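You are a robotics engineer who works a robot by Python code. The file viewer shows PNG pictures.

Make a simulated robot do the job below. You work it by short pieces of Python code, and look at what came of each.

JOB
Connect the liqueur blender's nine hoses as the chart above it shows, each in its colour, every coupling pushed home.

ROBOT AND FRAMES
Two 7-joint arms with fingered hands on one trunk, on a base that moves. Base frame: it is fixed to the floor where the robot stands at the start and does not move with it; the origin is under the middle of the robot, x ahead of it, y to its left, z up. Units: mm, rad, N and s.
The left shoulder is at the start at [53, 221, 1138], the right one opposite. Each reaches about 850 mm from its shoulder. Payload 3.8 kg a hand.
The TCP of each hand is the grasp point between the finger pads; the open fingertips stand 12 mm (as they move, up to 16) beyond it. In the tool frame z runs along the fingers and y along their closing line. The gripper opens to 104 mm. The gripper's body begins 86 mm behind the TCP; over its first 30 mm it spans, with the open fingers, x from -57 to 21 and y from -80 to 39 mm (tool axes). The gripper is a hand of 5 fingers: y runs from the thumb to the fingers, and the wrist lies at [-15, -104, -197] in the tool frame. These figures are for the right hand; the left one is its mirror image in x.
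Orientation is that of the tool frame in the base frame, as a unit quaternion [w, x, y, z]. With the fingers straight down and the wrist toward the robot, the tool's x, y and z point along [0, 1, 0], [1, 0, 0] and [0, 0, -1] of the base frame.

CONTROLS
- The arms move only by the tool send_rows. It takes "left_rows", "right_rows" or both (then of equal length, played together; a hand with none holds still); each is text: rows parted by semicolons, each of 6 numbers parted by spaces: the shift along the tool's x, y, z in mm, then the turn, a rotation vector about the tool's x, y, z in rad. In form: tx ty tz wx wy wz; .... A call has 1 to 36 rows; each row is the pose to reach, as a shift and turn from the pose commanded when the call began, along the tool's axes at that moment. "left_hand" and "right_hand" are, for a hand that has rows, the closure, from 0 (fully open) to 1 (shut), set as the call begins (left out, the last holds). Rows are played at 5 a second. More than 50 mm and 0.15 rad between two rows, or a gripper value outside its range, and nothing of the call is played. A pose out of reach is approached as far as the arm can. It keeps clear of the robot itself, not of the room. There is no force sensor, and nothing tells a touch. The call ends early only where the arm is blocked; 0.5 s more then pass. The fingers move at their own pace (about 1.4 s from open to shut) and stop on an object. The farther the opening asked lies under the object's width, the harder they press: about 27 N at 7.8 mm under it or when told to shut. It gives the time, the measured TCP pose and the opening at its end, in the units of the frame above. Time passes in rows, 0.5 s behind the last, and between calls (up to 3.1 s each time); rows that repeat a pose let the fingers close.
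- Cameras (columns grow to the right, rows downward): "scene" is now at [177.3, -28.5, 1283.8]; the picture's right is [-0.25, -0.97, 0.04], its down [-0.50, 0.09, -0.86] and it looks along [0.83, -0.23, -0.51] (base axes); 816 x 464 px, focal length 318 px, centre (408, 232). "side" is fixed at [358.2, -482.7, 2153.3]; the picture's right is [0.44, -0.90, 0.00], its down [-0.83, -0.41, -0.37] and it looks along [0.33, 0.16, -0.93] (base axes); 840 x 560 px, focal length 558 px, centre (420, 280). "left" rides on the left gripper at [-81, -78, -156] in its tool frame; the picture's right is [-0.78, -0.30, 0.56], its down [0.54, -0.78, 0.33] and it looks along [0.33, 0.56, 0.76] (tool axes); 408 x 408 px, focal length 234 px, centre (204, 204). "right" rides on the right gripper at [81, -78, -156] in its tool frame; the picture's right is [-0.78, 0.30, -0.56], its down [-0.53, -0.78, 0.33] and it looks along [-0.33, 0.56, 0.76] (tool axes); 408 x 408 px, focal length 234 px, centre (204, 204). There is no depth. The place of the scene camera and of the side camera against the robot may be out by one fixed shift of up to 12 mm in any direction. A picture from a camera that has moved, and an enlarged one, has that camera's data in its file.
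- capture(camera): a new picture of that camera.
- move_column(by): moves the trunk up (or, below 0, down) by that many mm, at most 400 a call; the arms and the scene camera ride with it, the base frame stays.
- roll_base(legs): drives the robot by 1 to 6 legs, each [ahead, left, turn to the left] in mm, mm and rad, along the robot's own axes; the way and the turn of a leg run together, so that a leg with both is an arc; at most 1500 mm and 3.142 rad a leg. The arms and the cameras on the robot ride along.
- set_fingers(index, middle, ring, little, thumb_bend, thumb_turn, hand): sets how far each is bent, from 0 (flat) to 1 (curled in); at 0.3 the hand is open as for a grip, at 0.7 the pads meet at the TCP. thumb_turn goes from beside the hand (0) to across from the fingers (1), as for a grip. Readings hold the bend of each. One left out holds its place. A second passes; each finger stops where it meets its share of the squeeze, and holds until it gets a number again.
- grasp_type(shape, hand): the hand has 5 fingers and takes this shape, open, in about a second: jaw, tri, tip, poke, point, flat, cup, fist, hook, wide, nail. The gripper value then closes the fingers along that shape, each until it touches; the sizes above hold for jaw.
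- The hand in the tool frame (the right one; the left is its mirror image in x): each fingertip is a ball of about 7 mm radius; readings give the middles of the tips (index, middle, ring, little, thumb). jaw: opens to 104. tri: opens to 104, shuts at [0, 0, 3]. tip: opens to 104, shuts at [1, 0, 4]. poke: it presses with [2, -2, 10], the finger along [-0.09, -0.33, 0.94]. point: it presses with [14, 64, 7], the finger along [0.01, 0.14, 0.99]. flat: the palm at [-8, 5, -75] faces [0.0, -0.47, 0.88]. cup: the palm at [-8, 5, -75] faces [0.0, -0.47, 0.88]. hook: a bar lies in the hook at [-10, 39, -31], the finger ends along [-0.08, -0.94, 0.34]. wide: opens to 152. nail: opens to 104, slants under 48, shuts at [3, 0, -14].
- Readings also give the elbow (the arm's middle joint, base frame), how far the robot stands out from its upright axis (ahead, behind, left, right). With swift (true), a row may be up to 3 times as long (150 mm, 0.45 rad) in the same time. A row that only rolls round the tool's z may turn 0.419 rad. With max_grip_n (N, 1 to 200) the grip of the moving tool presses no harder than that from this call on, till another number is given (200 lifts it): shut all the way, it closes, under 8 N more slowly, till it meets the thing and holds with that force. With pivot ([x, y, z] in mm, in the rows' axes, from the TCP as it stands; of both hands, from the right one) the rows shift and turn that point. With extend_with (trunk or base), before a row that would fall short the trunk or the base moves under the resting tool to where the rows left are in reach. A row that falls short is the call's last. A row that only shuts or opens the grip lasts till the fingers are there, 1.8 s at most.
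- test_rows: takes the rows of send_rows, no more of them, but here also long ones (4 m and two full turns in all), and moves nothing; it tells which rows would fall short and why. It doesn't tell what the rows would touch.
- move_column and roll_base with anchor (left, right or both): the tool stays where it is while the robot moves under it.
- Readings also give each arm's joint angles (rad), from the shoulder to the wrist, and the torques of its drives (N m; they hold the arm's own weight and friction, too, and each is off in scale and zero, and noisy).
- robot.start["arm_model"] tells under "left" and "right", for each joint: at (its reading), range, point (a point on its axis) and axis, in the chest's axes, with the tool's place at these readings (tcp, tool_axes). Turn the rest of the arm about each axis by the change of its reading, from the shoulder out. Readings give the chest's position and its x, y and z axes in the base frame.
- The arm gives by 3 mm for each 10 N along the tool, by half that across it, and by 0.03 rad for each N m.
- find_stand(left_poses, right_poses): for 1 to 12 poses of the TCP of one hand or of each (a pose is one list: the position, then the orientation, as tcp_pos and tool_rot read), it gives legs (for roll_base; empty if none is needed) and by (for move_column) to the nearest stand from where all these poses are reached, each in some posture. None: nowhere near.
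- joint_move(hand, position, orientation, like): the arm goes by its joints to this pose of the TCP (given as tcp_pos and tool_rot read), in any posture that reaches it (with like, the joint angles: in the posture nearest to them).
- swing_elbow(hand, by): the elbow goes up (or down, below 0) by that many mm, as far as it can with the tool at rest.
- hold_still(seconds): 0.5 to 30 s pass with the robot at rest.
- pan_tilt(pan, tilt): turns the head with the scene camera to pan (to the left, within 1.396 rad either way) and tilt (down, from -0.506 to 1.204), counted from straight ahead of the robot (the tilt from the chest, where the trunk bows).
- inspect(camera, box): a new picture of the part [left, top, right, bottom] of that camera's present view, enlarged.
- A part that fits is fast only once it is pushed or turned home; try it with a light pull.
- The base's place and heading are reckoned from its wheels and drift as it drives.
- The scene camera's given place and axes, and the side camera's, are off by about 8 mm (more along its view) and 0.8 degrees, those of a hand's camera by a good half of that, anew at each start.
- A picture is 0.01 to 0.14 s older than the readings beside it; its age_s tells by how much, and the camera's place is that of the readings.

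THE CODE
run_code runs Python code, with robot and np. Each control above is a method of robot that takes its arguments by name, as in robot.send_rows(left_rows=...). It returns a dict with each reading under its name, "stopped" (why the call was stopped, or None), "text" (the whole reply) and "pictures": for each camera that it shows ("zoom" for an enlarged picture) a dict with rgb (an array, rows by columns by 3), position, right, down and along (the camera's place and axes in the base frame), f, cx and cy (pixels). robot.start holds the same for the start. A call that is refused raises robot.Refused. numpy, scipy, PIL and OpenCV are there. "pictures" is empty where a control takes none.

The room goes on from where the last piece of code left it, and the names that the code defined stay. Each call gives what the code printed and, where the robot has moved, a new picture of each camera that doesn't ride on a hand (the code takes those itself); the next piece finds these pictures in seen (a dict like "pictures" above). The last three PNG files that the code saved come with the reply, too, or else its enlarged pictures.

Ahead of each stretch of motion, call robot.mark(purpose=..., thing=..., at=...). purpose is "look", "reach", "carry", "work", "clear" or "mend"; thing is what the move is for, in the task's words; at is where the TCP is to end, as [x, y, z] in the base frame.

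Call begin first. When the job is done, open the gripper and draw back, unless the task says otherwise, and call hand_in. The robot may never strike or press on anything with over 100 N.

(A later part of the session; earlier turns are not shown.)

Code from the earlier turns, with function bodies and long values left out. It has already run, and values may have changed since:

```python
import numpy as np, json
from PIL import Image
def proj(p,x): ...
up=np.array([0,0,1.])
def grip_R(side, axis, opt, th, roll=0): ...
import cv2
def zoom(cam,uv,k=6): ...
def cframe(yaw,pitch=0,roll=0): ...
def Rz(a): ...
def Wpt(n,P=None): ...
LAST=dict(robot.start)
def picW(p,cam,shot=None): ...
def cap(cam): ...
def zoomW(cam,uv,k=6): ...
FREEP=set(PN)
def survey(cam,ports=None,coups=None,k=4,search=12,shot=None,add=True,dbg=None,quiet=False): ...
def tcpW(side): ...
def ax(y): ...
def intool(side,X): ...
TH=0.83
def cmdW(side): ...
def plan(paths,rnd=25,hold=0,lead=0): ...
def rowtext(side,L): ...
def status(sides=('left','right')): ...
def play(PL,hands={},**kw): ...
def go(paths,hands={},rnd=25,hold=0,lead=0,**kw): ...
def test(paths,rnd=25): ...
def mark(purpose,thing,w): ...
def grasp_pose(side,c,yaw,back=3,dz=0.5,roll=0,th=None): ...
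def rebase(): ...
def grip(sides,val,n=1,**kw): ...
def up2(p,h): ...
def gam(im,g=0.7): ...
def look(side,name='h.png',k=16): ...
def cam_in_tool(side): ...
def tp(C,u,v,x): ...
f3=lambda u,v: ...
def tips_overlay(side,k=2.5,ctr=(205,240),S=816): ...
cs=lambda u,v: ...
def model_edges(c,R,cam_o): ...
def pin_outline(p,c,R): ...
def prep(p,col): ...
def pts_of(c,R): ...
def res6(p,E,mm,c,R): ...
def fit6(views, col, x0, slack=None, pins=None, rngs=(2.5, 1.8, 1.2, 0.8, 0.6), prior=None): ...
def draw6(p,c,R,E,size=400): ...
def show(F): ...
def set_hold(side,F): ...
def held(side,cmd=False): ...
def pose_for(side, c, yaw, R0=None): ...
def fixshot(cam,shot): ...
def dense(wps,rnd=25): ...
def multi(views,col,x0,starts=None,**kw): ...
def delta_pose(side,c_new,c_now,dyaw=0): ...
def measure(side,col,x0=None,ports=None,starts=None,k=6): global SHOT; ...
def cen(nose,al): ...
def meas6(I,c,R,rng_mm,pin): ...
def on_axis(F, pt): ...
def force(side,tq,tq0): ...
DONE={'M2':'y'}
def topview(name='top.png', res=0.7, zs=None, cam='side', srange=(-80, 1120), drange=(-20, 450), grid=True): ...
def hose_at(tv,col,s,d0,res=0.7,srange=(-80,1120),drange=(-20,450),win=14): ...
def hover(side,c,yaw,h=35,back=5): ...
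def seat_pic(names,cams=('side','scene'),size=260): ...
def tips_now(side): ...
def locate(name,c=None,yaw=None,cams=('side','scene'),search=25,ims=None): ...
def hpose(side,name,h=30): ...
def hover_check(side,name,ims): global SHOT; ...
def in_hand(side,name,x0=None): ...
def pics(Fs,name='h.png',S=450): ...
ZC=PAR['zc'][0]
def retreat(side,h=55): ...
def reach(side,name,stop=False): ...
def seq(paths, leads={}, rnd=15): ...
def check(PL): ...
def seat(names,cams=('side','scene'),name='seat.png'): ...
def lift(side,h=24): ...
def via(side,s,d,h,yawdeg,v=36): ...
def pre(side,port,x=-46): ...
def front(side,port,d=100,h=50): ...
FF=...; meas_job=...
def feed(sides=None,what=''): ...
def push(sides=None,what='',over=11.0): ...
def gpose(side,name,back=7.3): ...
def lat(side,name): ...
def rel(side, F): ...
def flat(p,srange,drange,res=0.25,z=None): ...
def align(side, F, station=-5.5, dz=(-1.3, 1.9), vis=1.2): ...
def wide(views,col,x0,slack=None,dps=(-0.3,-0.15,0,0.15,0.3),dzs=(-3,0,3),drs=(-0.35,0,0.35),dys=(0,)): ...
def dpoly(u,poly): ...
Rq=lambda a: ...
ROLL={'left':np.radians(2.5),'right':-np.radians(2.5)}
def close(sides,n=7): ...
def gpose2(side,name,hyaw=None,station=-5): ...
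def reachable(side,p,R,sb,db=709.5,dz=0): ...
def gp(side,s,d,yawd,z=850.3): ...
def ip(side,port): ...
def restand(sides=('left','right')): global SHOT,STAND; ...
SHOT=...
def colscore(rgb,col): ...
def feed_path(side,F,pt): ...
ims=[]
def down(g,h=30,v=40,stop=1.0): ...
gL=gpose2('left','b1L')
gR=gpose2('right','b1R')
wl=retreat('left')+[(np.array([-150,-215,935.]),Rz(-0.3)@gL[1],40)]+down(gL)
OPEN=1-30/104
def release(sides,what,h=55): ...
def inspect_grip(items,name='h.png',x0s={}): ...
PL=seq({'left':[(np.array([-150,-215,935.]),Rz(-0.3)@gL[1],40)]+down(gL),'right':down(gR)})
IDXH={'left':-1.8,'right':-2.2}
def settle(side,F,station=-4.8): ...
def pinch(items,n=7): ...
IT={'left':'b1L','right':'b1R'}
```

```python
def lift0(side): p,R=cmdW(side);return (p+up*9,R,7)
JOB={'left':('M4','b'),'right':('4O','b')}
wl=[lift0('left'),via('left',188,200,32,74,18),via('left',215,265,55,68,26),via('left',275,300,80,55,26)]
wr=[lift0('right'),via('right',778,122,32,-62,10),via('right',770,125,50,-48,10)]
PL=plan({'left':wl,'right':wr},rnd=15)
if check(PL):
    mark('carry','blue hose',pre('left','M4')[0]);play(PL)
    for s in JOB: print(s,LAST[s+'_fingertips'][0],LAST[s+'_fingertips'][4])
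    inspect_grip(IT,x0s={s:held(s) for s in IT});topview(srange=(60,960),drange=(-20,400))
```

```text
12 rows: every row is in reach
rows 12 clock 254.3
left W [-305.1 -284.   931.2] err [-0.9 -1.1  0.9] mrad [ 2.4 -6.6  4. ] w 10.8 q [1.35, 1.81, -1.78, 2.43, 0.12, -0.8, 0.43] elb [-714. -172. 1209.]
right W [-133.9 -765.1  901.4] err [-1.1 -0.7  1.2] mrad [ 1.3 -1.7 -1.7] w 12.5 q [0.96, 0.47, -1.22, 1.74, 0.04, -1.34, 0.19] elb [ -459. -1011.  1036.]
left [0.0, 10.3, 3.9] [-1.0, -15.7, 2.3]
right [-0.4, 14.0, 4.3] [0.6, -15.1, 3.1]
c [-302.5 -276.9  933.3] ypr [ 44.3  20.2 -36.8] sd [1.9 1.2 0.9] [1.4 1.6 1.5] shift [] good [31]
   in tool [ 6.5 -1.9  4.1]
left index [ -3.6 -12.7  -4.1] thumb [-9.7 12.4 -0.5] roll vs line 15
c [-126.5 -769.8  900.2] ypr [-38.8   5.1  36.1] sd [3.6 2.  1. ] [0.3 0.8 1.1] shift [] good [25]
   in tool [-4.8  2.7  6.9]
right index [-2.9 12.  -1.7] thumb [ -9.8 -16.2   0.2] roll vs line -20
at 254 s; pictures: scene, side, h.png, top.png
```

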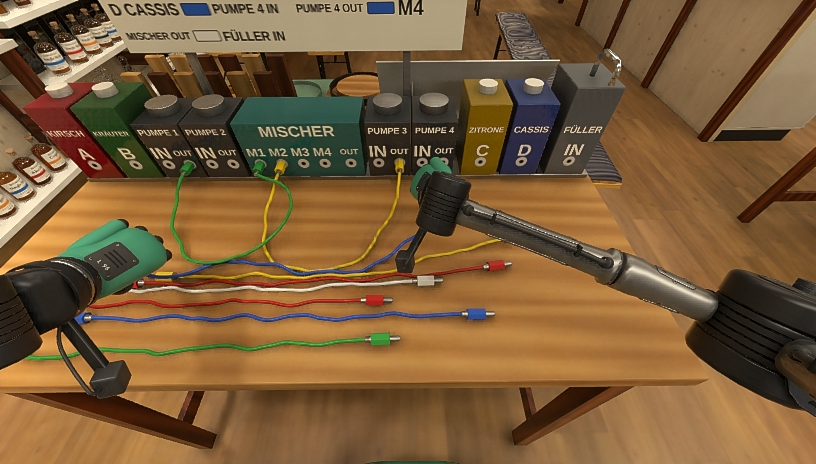

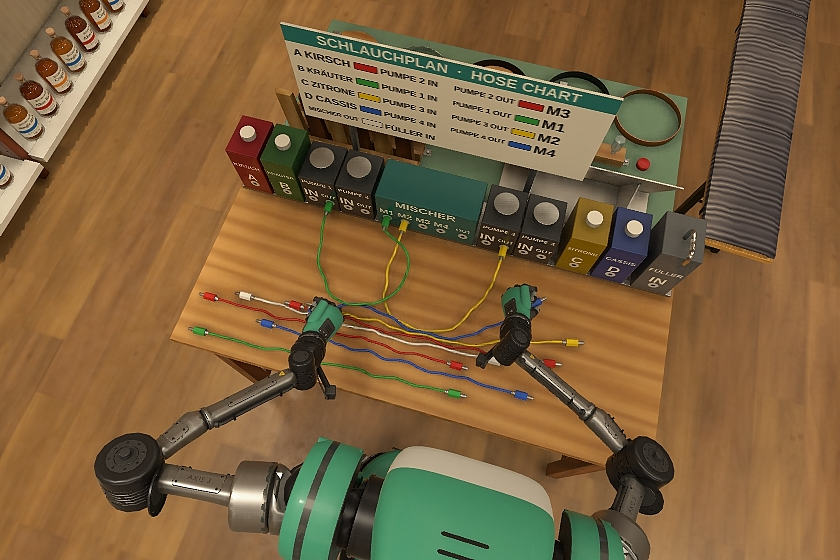

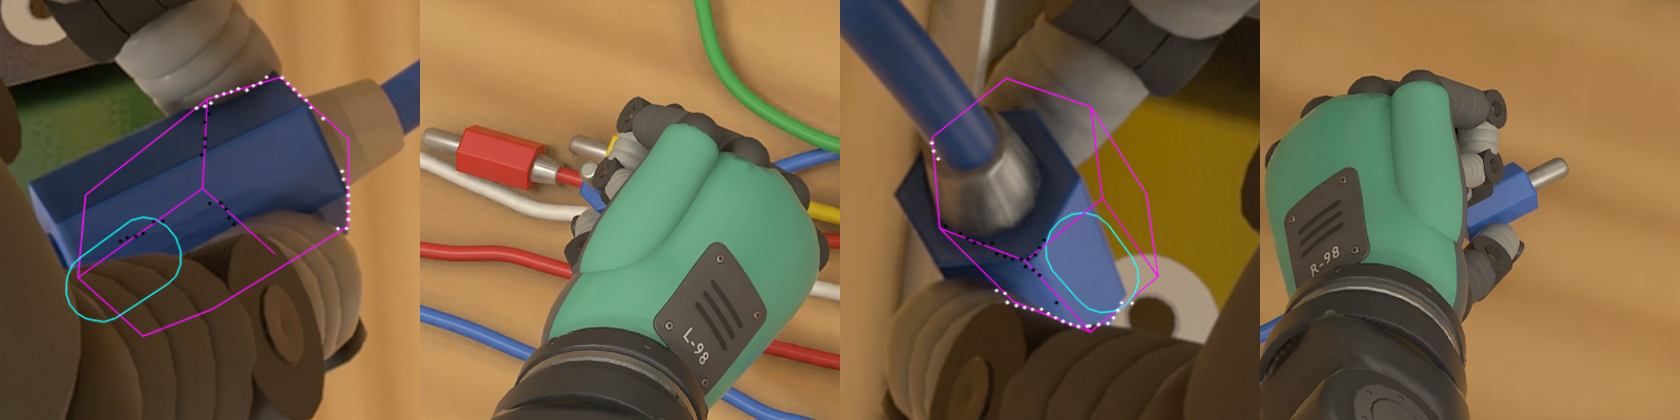

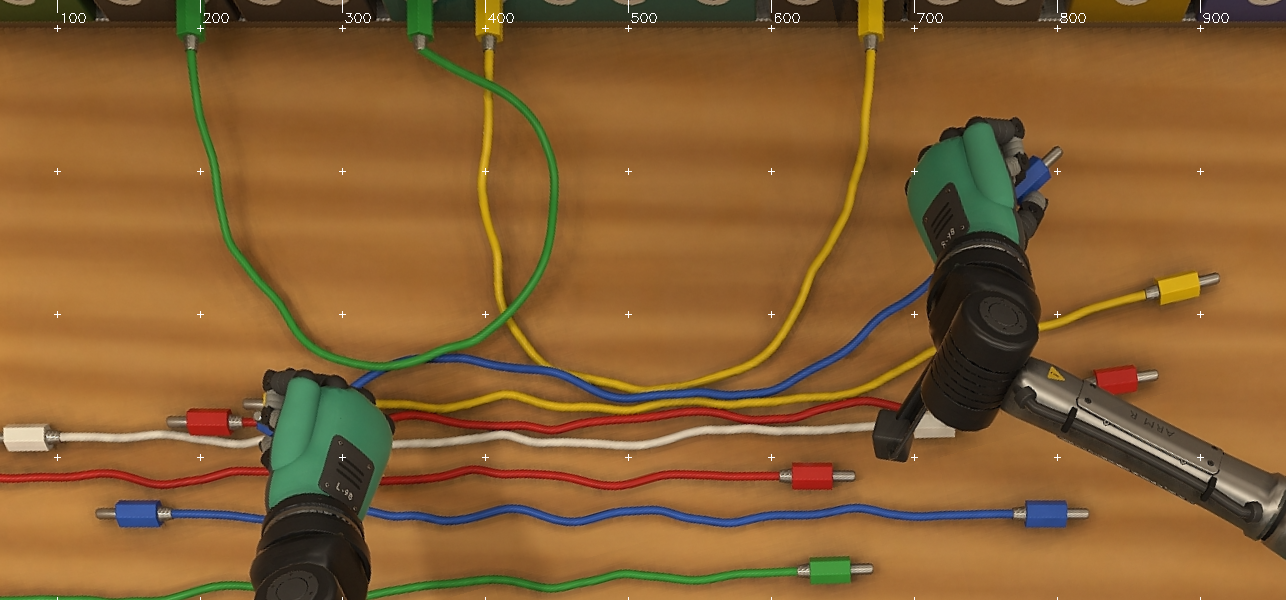

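```python
def refit(side,col,dps=(-0.4,-0.2,0,0.2,0.4,0.6,0.8,1.0,1.2),station=-5.5,z=None):
    # the coupling turns about the closing line; try each such turn
    z=zoomW(side,(204,246),5) if z is None else z;t,R=tcpW(side);T=[t+R@np.array(LAST[side+'_fingertips'][i]) for i in(0,4)];m=(T[0]+T[1])/2+up*0.8
    a=np.cross(R[:,1],up);a*=np.sign(a@R[:,2]);yaw=np.arctan2(a[1],a[0]);out=[]
    for dp in dps:
        for dr in (0,0.35,-0.35):
            Q=cframe(yaw,dp)
            try: out.append(fit6([z],col,np.r_[m-station*Q[:,0],yaw,dp,dr],rngs=(2.5,1.6,0.9)))
            except Exception: pass
    F=max(out,key=lambda F:sum(F['good']));F=fit6([z],col,F['x'],rngs=(1.5,1.0,0.6));F['z']=z;show(F);rel(side,F);set_hold(side,F);FF[side]=F;return F
for s in JOB: refit(s,'b')
sc=cap('scene');z1=zoomW('scene',proj(sc,np.array([-240,-350,880.])),4);z2=zoomW('side',proj(cap('side'),np.array([-250,-330,870.])),6)
Image.fromarray(np.vstack([np.hstack([cv2.resize(FF[s]['ims'][0],(408,408)) for s in JOB]+[gam(cap(s)['rgb']) for s in JOB]),np.hstack([z1['rgb'],z2['rgb'][48:512,12:828]])])).save('h.png')
```

```text
c [-294.3 -273.2  932.3] ypr [ 51.7  62.2 -23.7] sd [0.7 0.4 0.2] [0.7 0.5 0.8] shift [] good [91]
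left index [-9.  -8.1  8.3] thumb [-9.5 17.6 12.2] roll vs line 28
c [-130.  -773.5  898.4] ypr [-49.6   6.7  11.4] sd [0.7 0.3 0.2] [0.5 0.3 0.7] shift [] good [69]
right index [-5.4 16.4  0.5] thumb [ -6.9 -12.7   1.9] roll vs line 14
at 254 s; pictures: h.png
```

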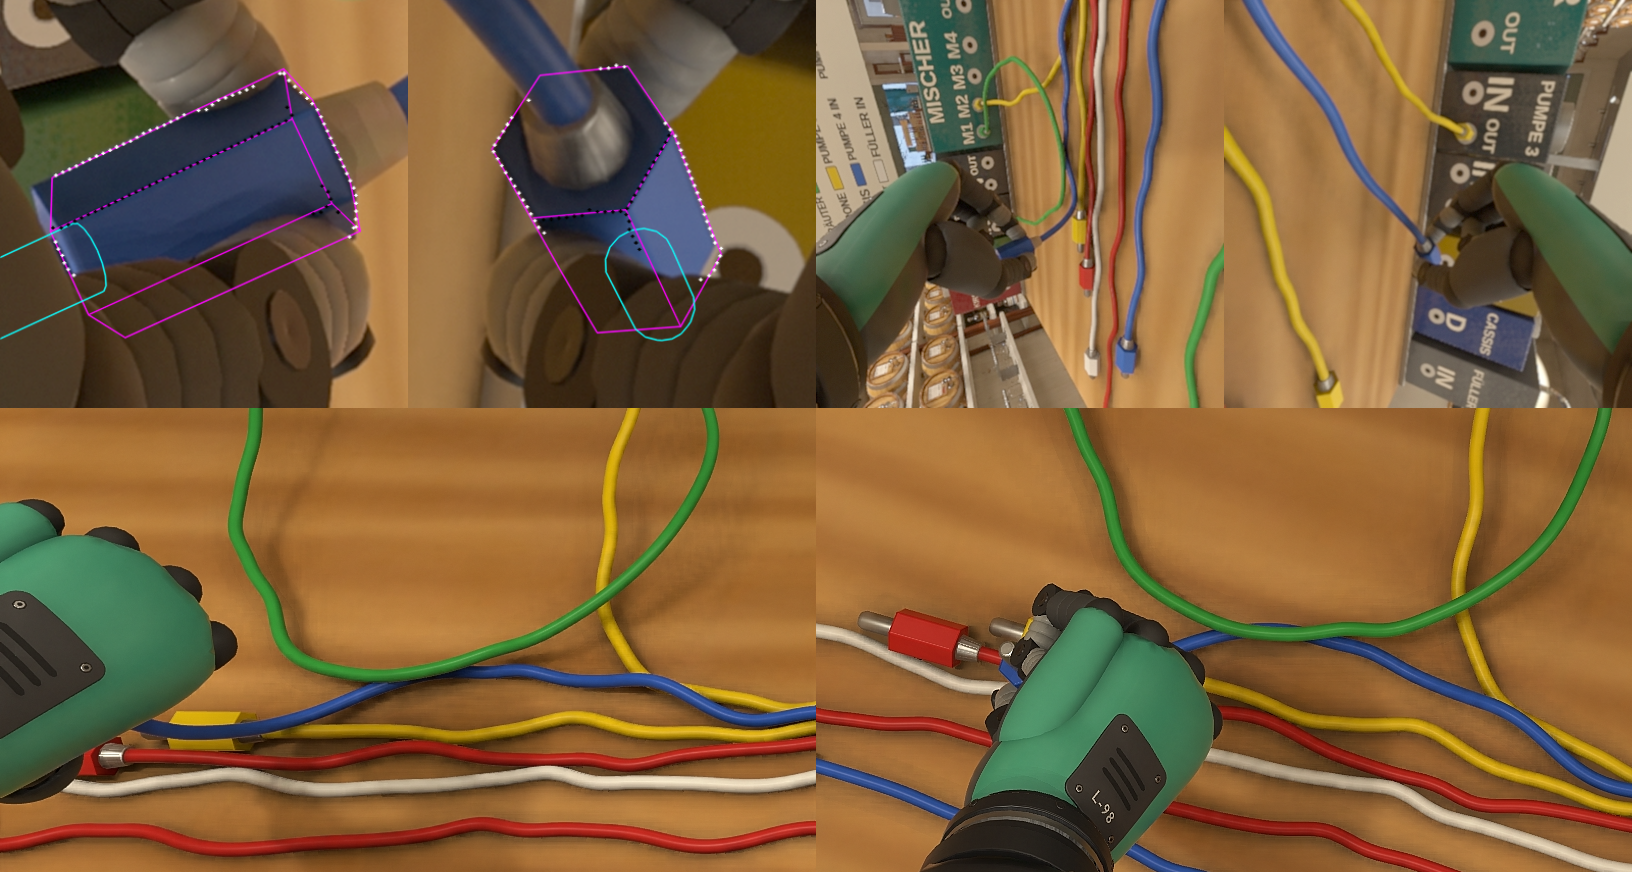

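```python
def pp(side,s,d,h,yawd,v=28):
    R=grip_R(side,ax(np.radians(yawd)),'B',TH,ROLL[side]);return np.array([-d,-s,ZC+h])-R@np.array([0,-0.5,3.2]),R,v
print(cmdW('left')[0],pp('left',283,303,80,55)[0])
wl=[pp('left',325,295,140,48),pp('left',420,225,150,28),pp('left',492,165,85,8),pp('left',504,132,28,0,22),pp('left',504,106,10,0,12),pp('left',504,80,3.5,0,10)]
wr=[via('right',766,100,52,-22,10),front('right','4O',72,46),pre('right','4O')]
PL={s:plan({s:w},rnd=25)[s] for s,w in(('left',wl),('right',wr))};n=len(PL['left']);print(n,len(PL['right']))
PL['right']=[cmdW('right')]*4+PL['right'];PL['right']+=[PL['right'][-1]]*(n-len(PL['right']))
if check(PL):
    mark('carry','blue hose',wl[-1][0]);play(PL)
    for s in JOB: print(s,LAST[s+'_fingertips'][0],LAST[s+'_fingertips'][4]);refit(s,'b')
    pics([FF[s] for s in JOB],S=400);topview(srange=(60,960),drange=(-20,400))
```

```text
[-304.2 -282.9  930.3] [-303.9 -285.3  931. ]
21 22
Traceback (most recent call last):
  File "code110", line 8, in <module>
    if check(PL):
       ~~~~~^^^^
  File "code58", line 16, in check
    r=robot.test_rows(**{s+'_rows':rowtext(s,L[::-k][::-1]) for s,L in PL.items()});t=r['text'].split('\nleft fingertips')[0].split('\nright fingertips')[0];print(n,'rows:',t);return 'every row is in reach' in t
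Refused: give rows for one hand, or as many for the one as for the other
at 254 s; pictures: none, as the robot has not moved
```

```python
def pad(PL,lead={}):
    PL={s:[cmdW(s)]*lead.get(s,0)+L for s,L in PL.items()};n=max(len(L) for L in PL.values());return {s:L+[L[-1]]*(n-len(L)) for s,L in PL.items()}
wr=[via('right',766,100,52,-22,16),front('right','4O',72,46),pre('right','4O')]
PL={s:plan({s:w},rnd=25)[s] for s,w in(('left',wl),('right',wr))};print({s:len(L) for s,L in PL.items()})
PL=pad(PL,{'right':2})
if check(PL):
    mark('carry','blue hose',wl[-1][0]);play(PL)
    for s in JOB: print(s,LAST[s+'_fingertips'][0],LAST[s+'_fingertips'][4]);refit(s,'b')
    pics([FF[s] for s in JOB],S=400);topview(srange=(60,960),drange=(-20,400))
```

```text
{'left': 21, 'right': 17}
21 rows: left hand would fall short: row 3 (row 3: joint 4 at its end (1 is at the shoulder); short by 7.0 mm and 0.017 rad; another posture of the arm reaches the last pose; with extend_with the robot looks for a place from which the rows are in reach)
at 254 s; pictures: scene, side
```

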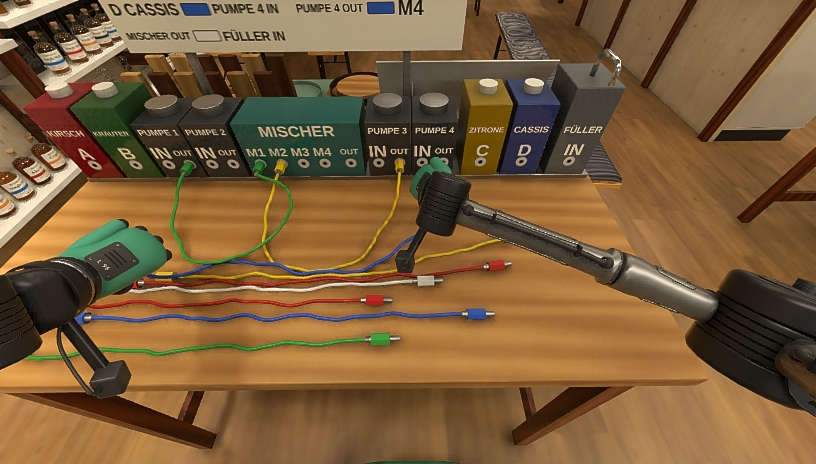

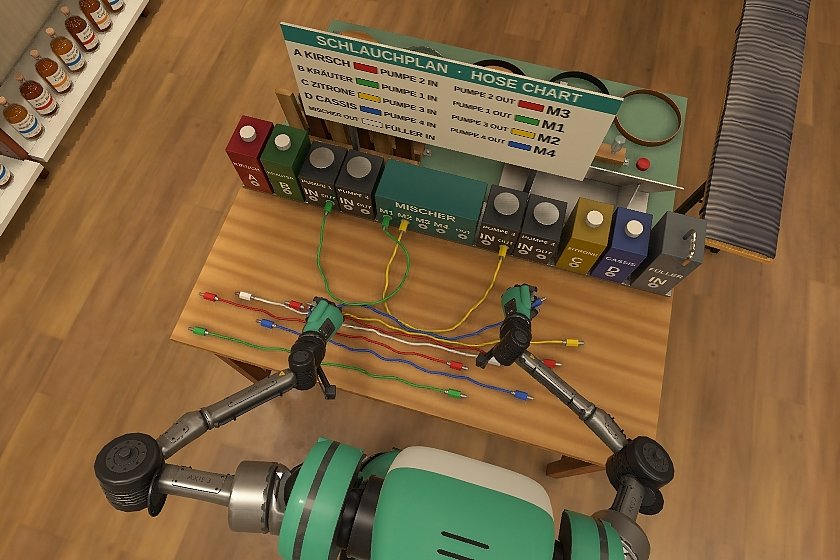

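```python
wl=[pp('left',292,272,135,55),pp('left',400,200,150,34),pp('left',488,158,85,8),pp('left',504,132,28,0,22),pp('left',504,106,10,0,12),pp('left',504,80,3.5,0,10)]
PL=pad({s:plan({s:w},rnd=25)[s] for s,w in(('left',wl),('right',wr))},{'right':2})
if check(PL):
    mark('carry','blue hose',wl[-1][0]);play(PL)
    for s in JOB: print(s,LAST[s+'_fingertips'][0],LAST[s+'_fingertips'][4]);refit(s,'b')
    pics([FF[s] for s in JOB],S=400);topview(srange=(60,960),drange=(-20,400))
```

```text
21 rows: every row is in reach
rows 21 clock 259.0
left W [ -82.4 -504.7  855. ] err [ 0.  -0.1  0.5] mrad [-1.3 -0.2  1.8] w 0.2 q [1.32, 0.89, -1.69, 1.47, 1.92, -0.25, -1.7] elb [-482. -255. 1135.]
right W [ -57.2 -759.9  893.3] err [-2.2  0.3  0.6] mrad [ 3.8  0.2 -1.4] w 12.1 q [1.26, 0.66, -1.48, 1.42, 1.29, -0.41, -1.1] elb [ -442. -1061.  1110.]
left [-2.1, 2.8, 4.2] [0.2, -7.3, 3.2]
c [ -78.3 -502.9  859.2] ypr [ 2.8 75.3 -9.2] sd [5.5 3.8 1.3] [16.5  8.8 29.3] shift [] good [5]
left index [-9.1 -4.3  0.3] thumb [-6.   5.6 -0.3] roll vs line -6
right [-0.4, 14.0, 4.3] [0.0, -13.7, 2.6]
c [ -43.5 -759.5  891.3] ypr [-1.6 15.2 17.3] sd [0.9 0.4 0.3] [0.4 0.3 0.5] shift [] good [76]
right index [-10.5  13.2   1.7] thumb [-10.8 -14.4   3.8] roll vs line 22
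at 259 s; pictures: scene, side, h.png, top.png
```

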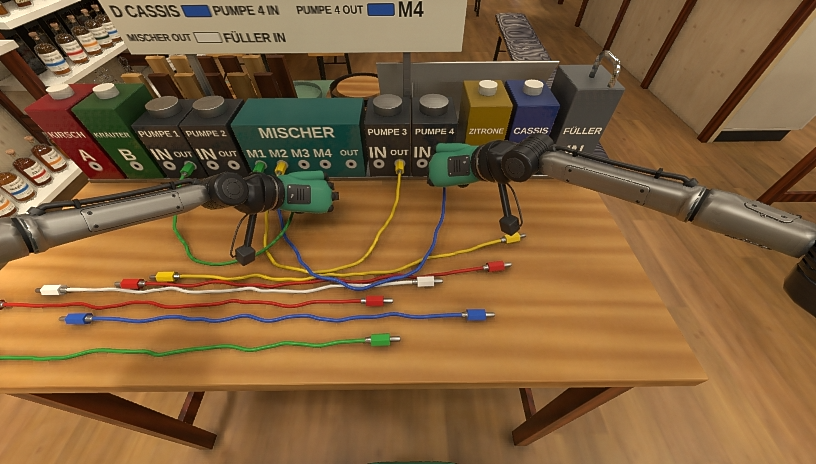

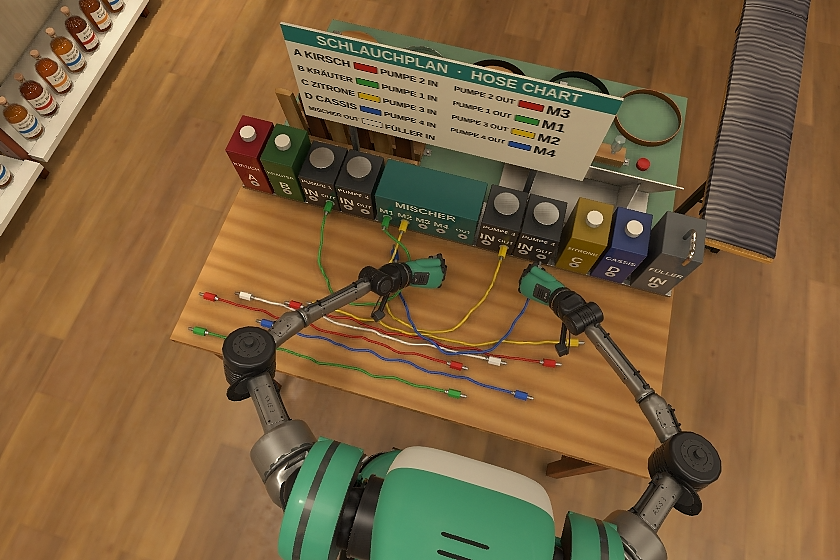

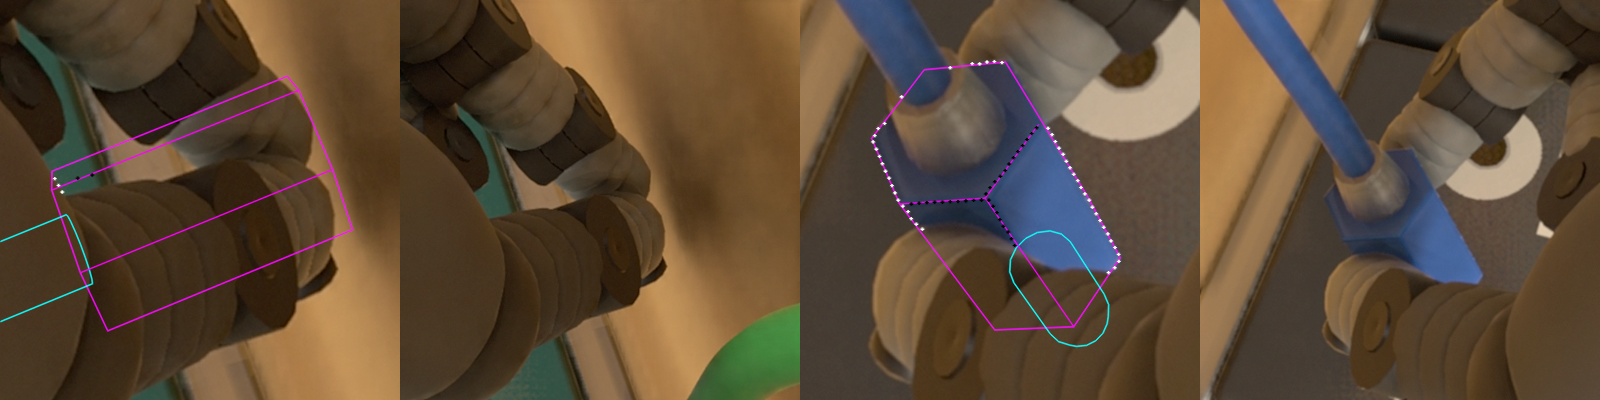

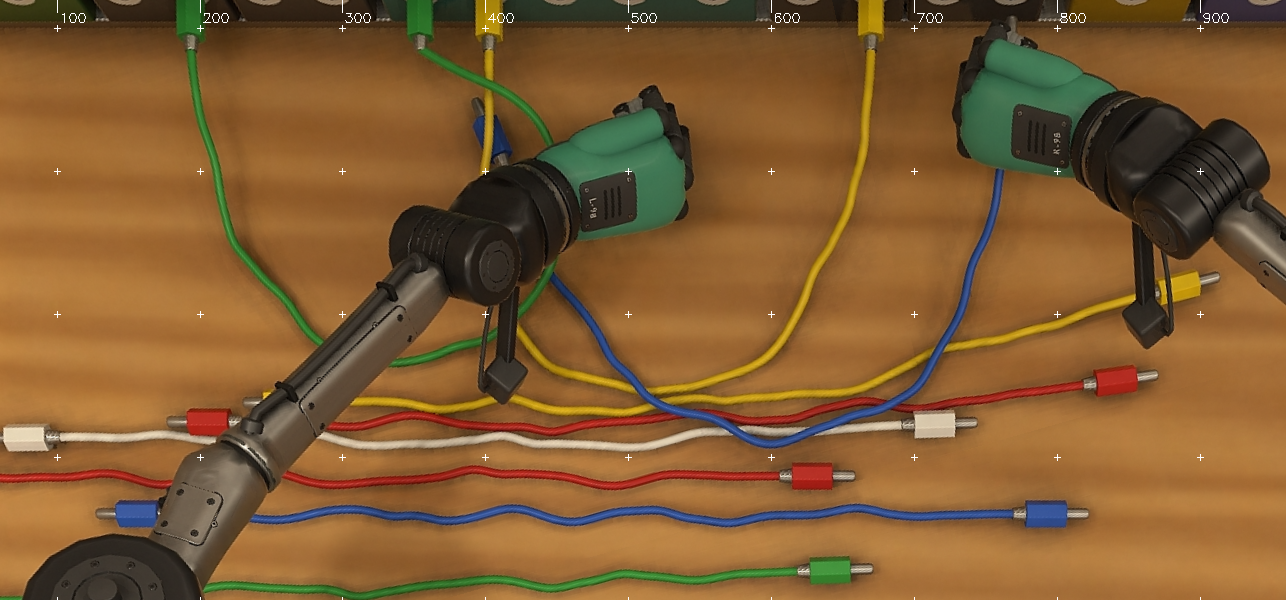

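```python
JOB={'right':('4O','b')}
meas_job({'right':FF['right']['x']});rel('right',FF['right'])
if FF['right']['good'][0]>55:
    feed(what='blue hose coupling into PUMPE 4 OUT');rel('right',FF['right'])
```

```text
right ['M3', 'M4', 'MO', '3I', 'C'] [-0.1  0.1 -0.1  0.6  0.4  0.9] c [ -44.  -759.7  891.3] ypr [-1.7 15.  17.3] sd [0.9 0.4 0.3] [0.4 0.4 0.5] shift [] good [75]
   in tool [-7.4  0.3 11. ]
   4O centre-port [-44.    3.    0.6] nose [-18.9   2.2   7.4] on axis [-48.6   1.1   1.8]
right index [-10.   13.4   1.4] thumb [-10.4 -14.2   3.6] roll vs line 22
rows 7 clock 261.3
right W [ -34.7 -762.6  892.7] err [-0.8  0.8  0.6] mrad [4.6 1.9 2.8] w 13.5 q [1.28, 0.6, -1.47, 1.28, 1.55, -0.42, -1.39] elb [ -432. -1049.  1112.]
right [-0.4, 14.0, 4.3] [1.2, -13.2, 3.6]
right ['M3', 'M4', 'MO', '3I', 'C'] [-0.3  0.3  0.  -0.2 -1.1  0.4] c [ -26.9 -763.4  889.3] ypr [ 1.   3.5 17.3] sd [0.8 0.4 0.2] [0.4 0.4 0.5] shift [] good [73]
   in tool [-2.8 -0.9  8.1]
   4O centre-port [-26.9  -0.7  -1.4] nose [-0.9 -0.3  0.2] on axis [-27.   -0.8  -1.3]
right index [-4.5 14.8  0.5] thumb [ -5.8 -12.4   0.9] roll vs line 18
at 261 s; pictures: scene, side, h.png
```

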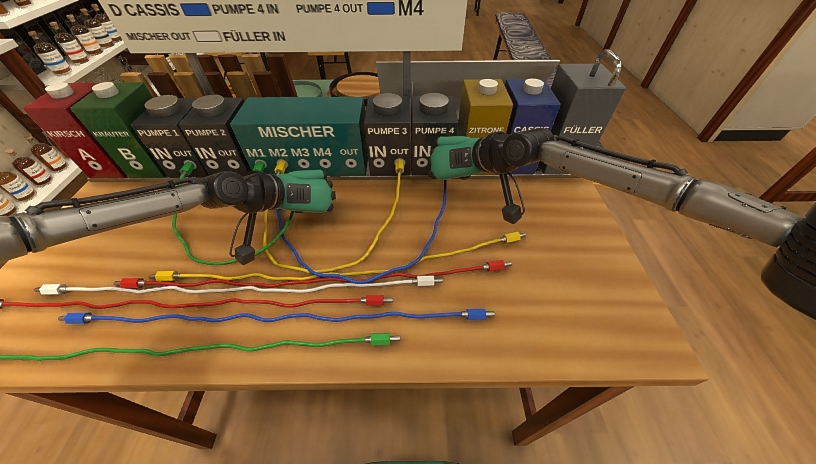

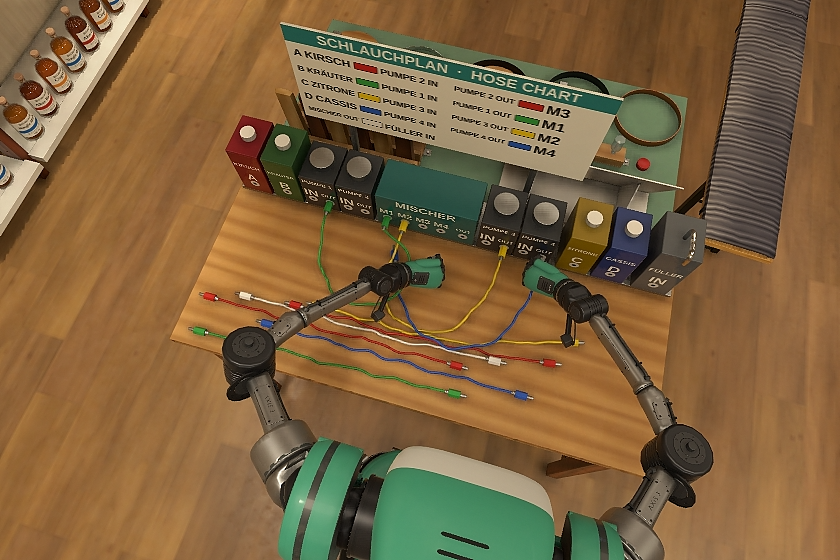

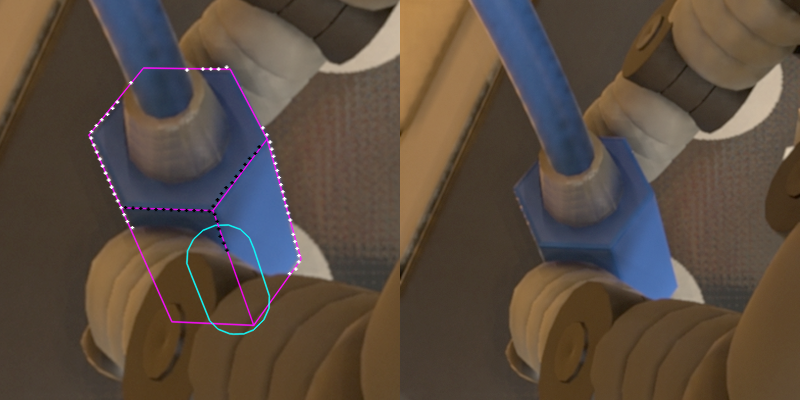

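```python
push(what='blue hose coupling home in PUMPE 4 OUT');rel('right',FF['right'])
X=np.array([-110,-420,ZC]);z1=zoomW('scene',proj(cap('scene'),X),5);z2=zoomW('side',proj(cap('side'),X),7);a=cap('left')
Image.fromarray(np.hstack([gam(z1['rgb'][:,100:716]),gam(z2['rgb'][48:512,120:720]),gam(up2(a,464))])).save('h2.png')
```

```text
rows 7 clock 263.1
right W [ -19.9 -761.8  893.9] err [-8.4  1.   0.4] mrad [2.7 9.3 7.9] w 10.1 q [1.27, 0.54, -1.41, 1.16, 1.64, -0.47, -1.52] elb [ -424. -1030.  1108.]
right force [14.3 -0.1 -1.3] [1.3, 12.1, 3.7] [3.6, -12.4, 1.1]
rows 2 clock 264.0
right W [ -22.1 -760.8  893.4] err [-0.7  2.1 -0.1] mrad [4.6 1.9 2.8] w 9.1 q [1.27, 0.56, -1.43, 1.2, 1.6, -0.44, -1.48] elb [ -428. -1037.  1107.]
right ['M3', 'M4', 'MO', '3I', 'C'] [-0.3  0.1 -0.5  0.7 -0.3  0.4] c [ -11.3 -760.1  889.9] ypr [ 1.8  4.  29.2] sd [1.8 1.2 0.8] [1.7 0.8 0.9] shift [] good [49]
   in tool [-4.7  0.5 10.3]
   4O centre-port [-11.3   2.6  -0.8] nose [14.7  3.4  1. ] on axis [-16.3   0.3   0.5]
right index [-8.9 11.6  0.2] thumb [-11.2 -13.7   0.1] roll vs line 29
at 264 s; pictures: scene, side, h.png, h2.png
```

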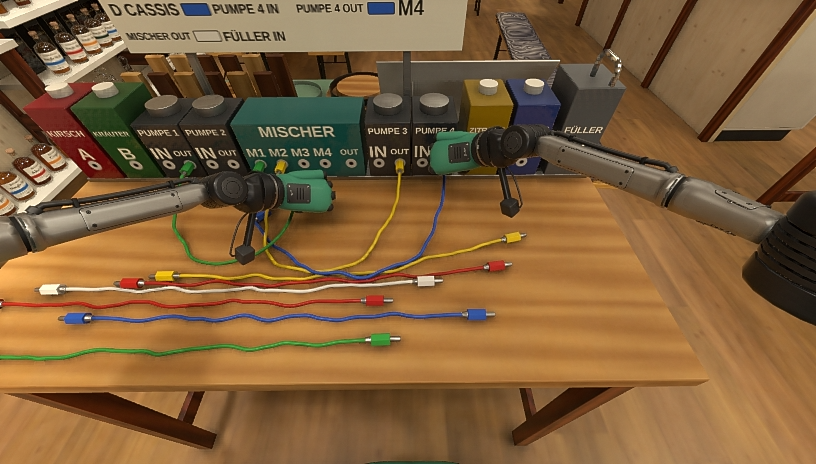

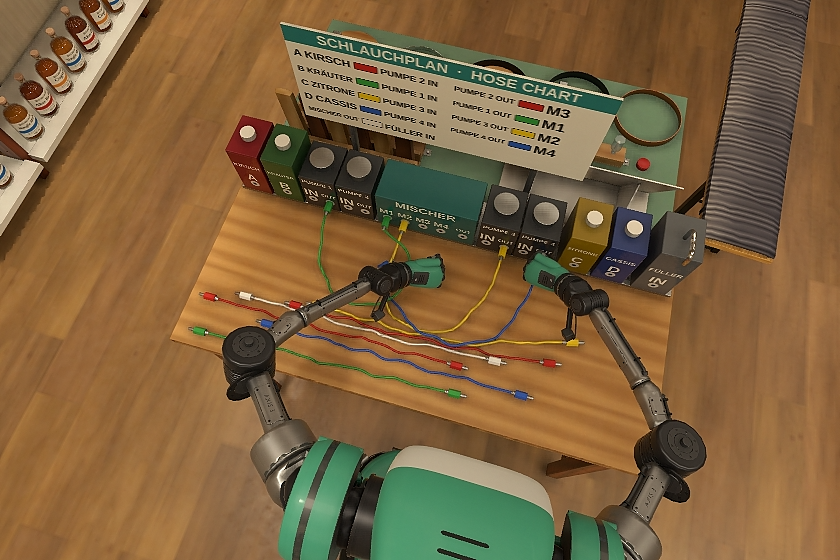

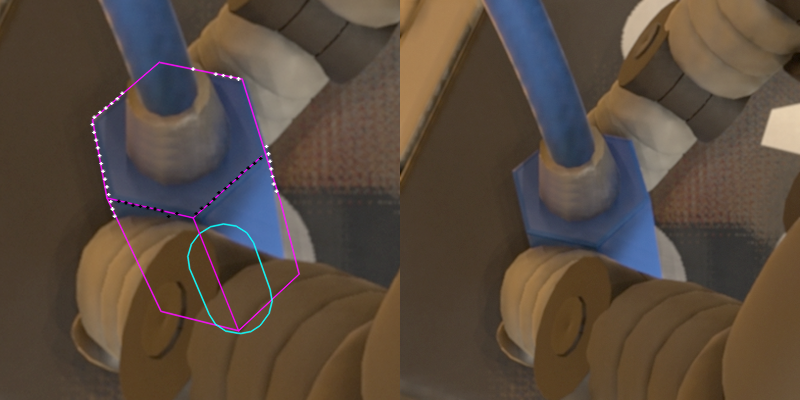

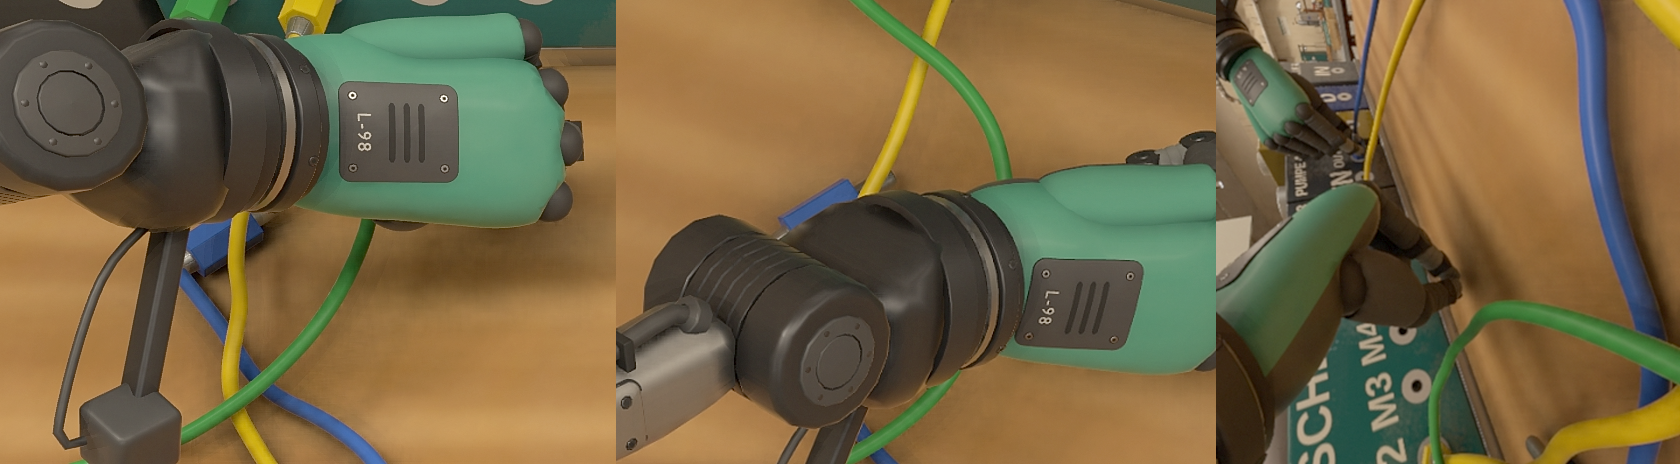

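```python
def axfit(p,port,col,rolls=(-0.4,-0.15,0.15,0.4),xs=(-14.6,-18,-21.5),sl=0.4):
    pt=Wpt(port);Fs=[]
    for x_ in xs:
        try: Fs.append(multi([p],col,np.r_[pt+[x_,0,0],0,0,0.],starts=[(0,0,r) for r in rolls],rngs=(2,1.2,0.8,0.6),prior=np.array([6,sl,sl,.02,.02,.6])))
        except Exception as ex: pass
    F=max(Fs,key=lambda F:F['good'][0]);F['z']=p;print(port,'x',F['c']-pt,'sd',F['sd'][0],F['good'],'roll %.0f'%np.degrees(F['x'][5]));return F
Fa=axfit(FF['right']['z'],'4O','b',sl=0.15)
zl=zoomW('left',proj(cap('left'),Wpt('4O')+[-15,0,0]),6);zs=zoomW('side',proj(cap('side'),Wpt('4O')+[-15,0,0]),10)
Image.fromarray(np.hstack([cv2.resize(Fa['ims'][0],(560,560)),gam(up2(zl,560)),gam(zs['rgb'][:,140:700])])).save('h.png')
```

```text
4O x [-15.4  -0.   -0. ] sd 0.3508430019400969 [40] roll 27
at 264 s; pictures: h.png
```

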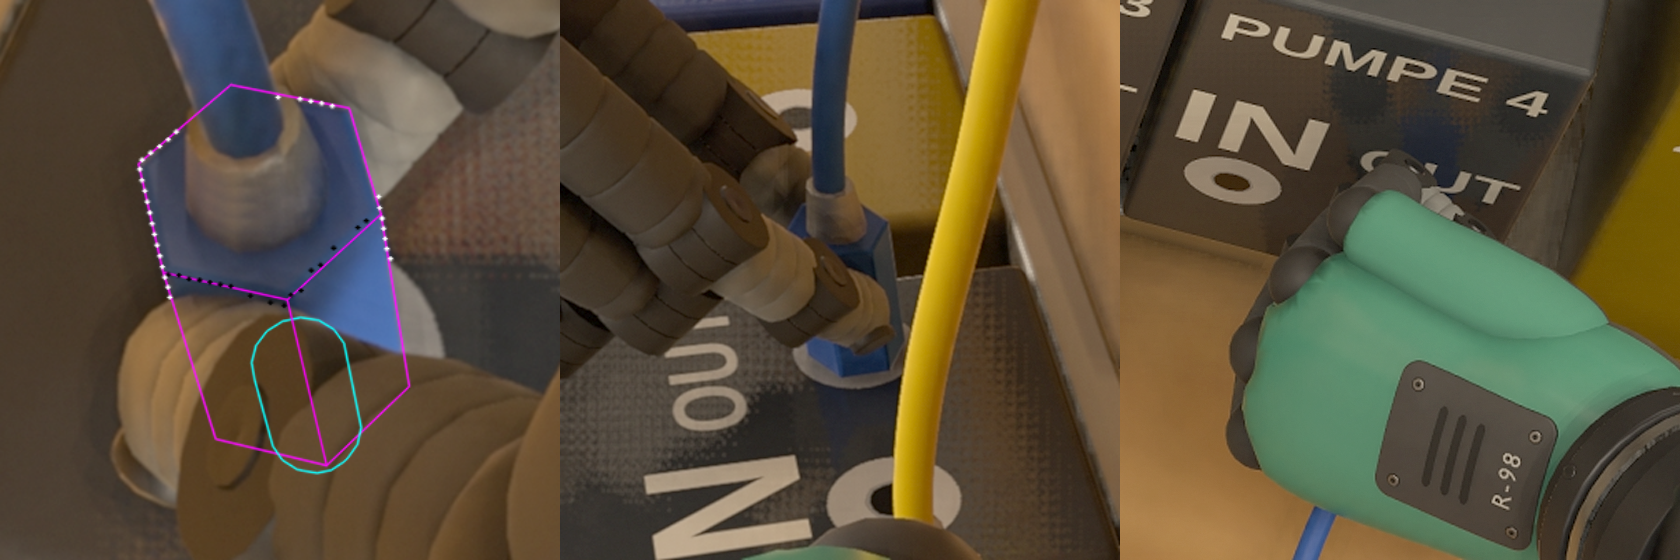

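```python
SHOT+=1;g_=survey('left',coups=[],search=5)
if g_: fixshot('left',SHOT)
zl=picW(zoom('left',proj(cap('left'),Wpt('4O')+[-15,0,0]),6),'left',SHOT)
Fb=axfit(zl,'4O','b',rolls=(0.4,0.55),sl=0.6)
Image.fromarray(np.hstack([cv2.resize(Fb['ims'][0],(700,700))])).save('h.png')
```

```text
left {'M3': [-1.2, 0.5], 'D': [-0.5, 1.4], 'F': [-0.6, 1.7]}
4O x [-13.8  -0.2  -0.3] sd 0.3960271962379017 [66] roll 25
at 264 s; pictures: h.png
```

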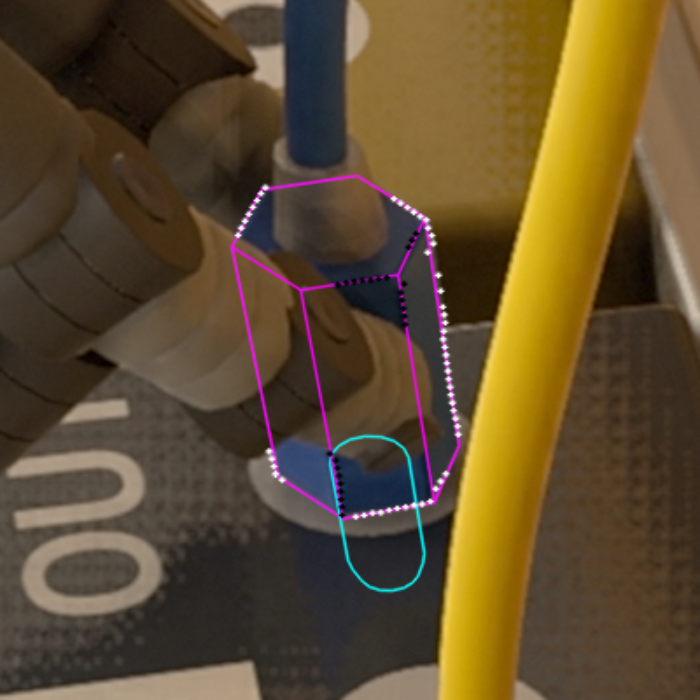

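```python
DONE['4O']='b';FREEP.discard('4O')
sr,dr=(320,660),(40,320)
z1=zoomW('scene',proj(cap('scene'),np.array([-190,-480,ZC])),3.5);z2=zoomW('side',proj(cap('side'),np.array([-190,-480,ZC])),4)
Image.fromarray(np.hstack([flat(z1,sr,dr,0.42),flat(z2,sr,dr,0.42)])).save('h.png')
```

```text
at 264 s; pictures: h.png
```

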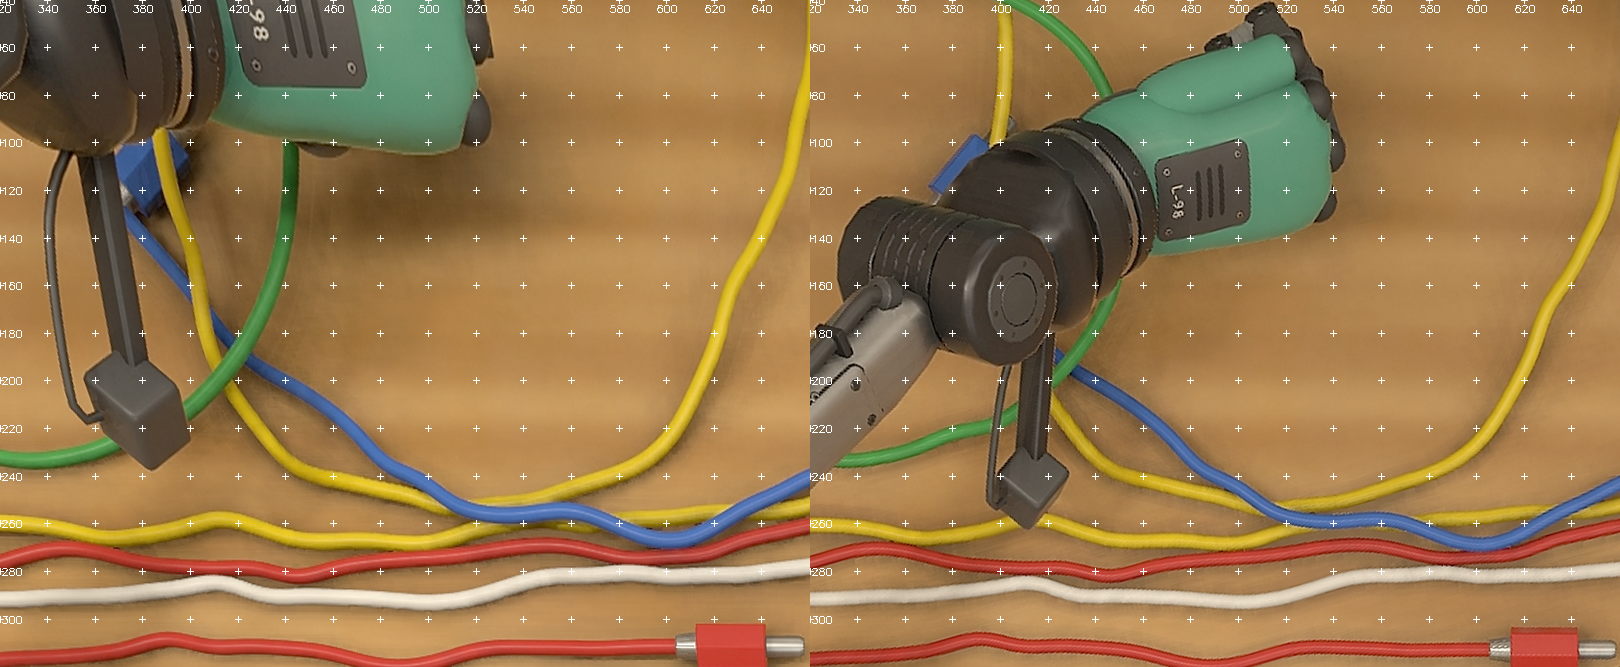

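```python
def hosepose(side,s,d,yawd,h=0,v=14):
    R=grip_R(side,ax(np.radians(yawd)),'B',TH,0);p=np.array([-d,-s,0])-R@np.array([0,-1.2,3.4]);p[2]=849.5+h;return p,R,v
wr=retreat('right')+[(np.array([-150,-895,935.]),grip_R('right',ax(np.radians(-65)),'B',TH,ROLL['right']),36)]
p,R=cmdW('left')
wl=[(p+[-25,0,25],R,20),hosepose('left',478,175,35,38,28),hosepose('left',448,205,54,24,20),hosepose('left',447,205,54,1.0,9)]
PL=pad({'left':plan({'left':wl},15)['left'],'right':plan({'right':wr},15,lead=2)['right']})
if check(PL):
    mark('mend','blue hose',wl[-1][0]);play(PL,{'right':OPEN,'left':1-13/104})
    z,im=tips_overlay('left',3);X=np.array([-200,-450,ZC]);z1=zoomW('scene',proj(cap('scene'),X),6);z2=zoomW('side',proj(cap('side'),X),7)
    Image.fromarray(np.hstack([cv2.resize(im,(560,560)),gam(cv2.resize(z1['rgb'][:,176:640],(560,560))),gam(z2['rgb'][:,140:700])])).save('h.png')
```

```text
17 rows: every row is in reach
rows 17 clock 268.1
left W [-204.5 -449.6  852.2] err [1.  0.1 1.7] mrad [-2.3 -1.6 -6. ] w 13.3 q [0.81, 1.01, -1.3, 2.07, -0.06, -1.16, 0.47] elb [-546. -231. 1074.]
right W [-153.  -896.2  934.5] err [-3.  -1.2 -0.5] mrad [-3.2 -2.   0. ] w 29.3 q [1.13, 0.79, -1.32, 1.92, 0.21, -1.47, 0.4] elb [ -476. -1095.  1096.]
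at 268 s; pictures: scene, side, h.png
```

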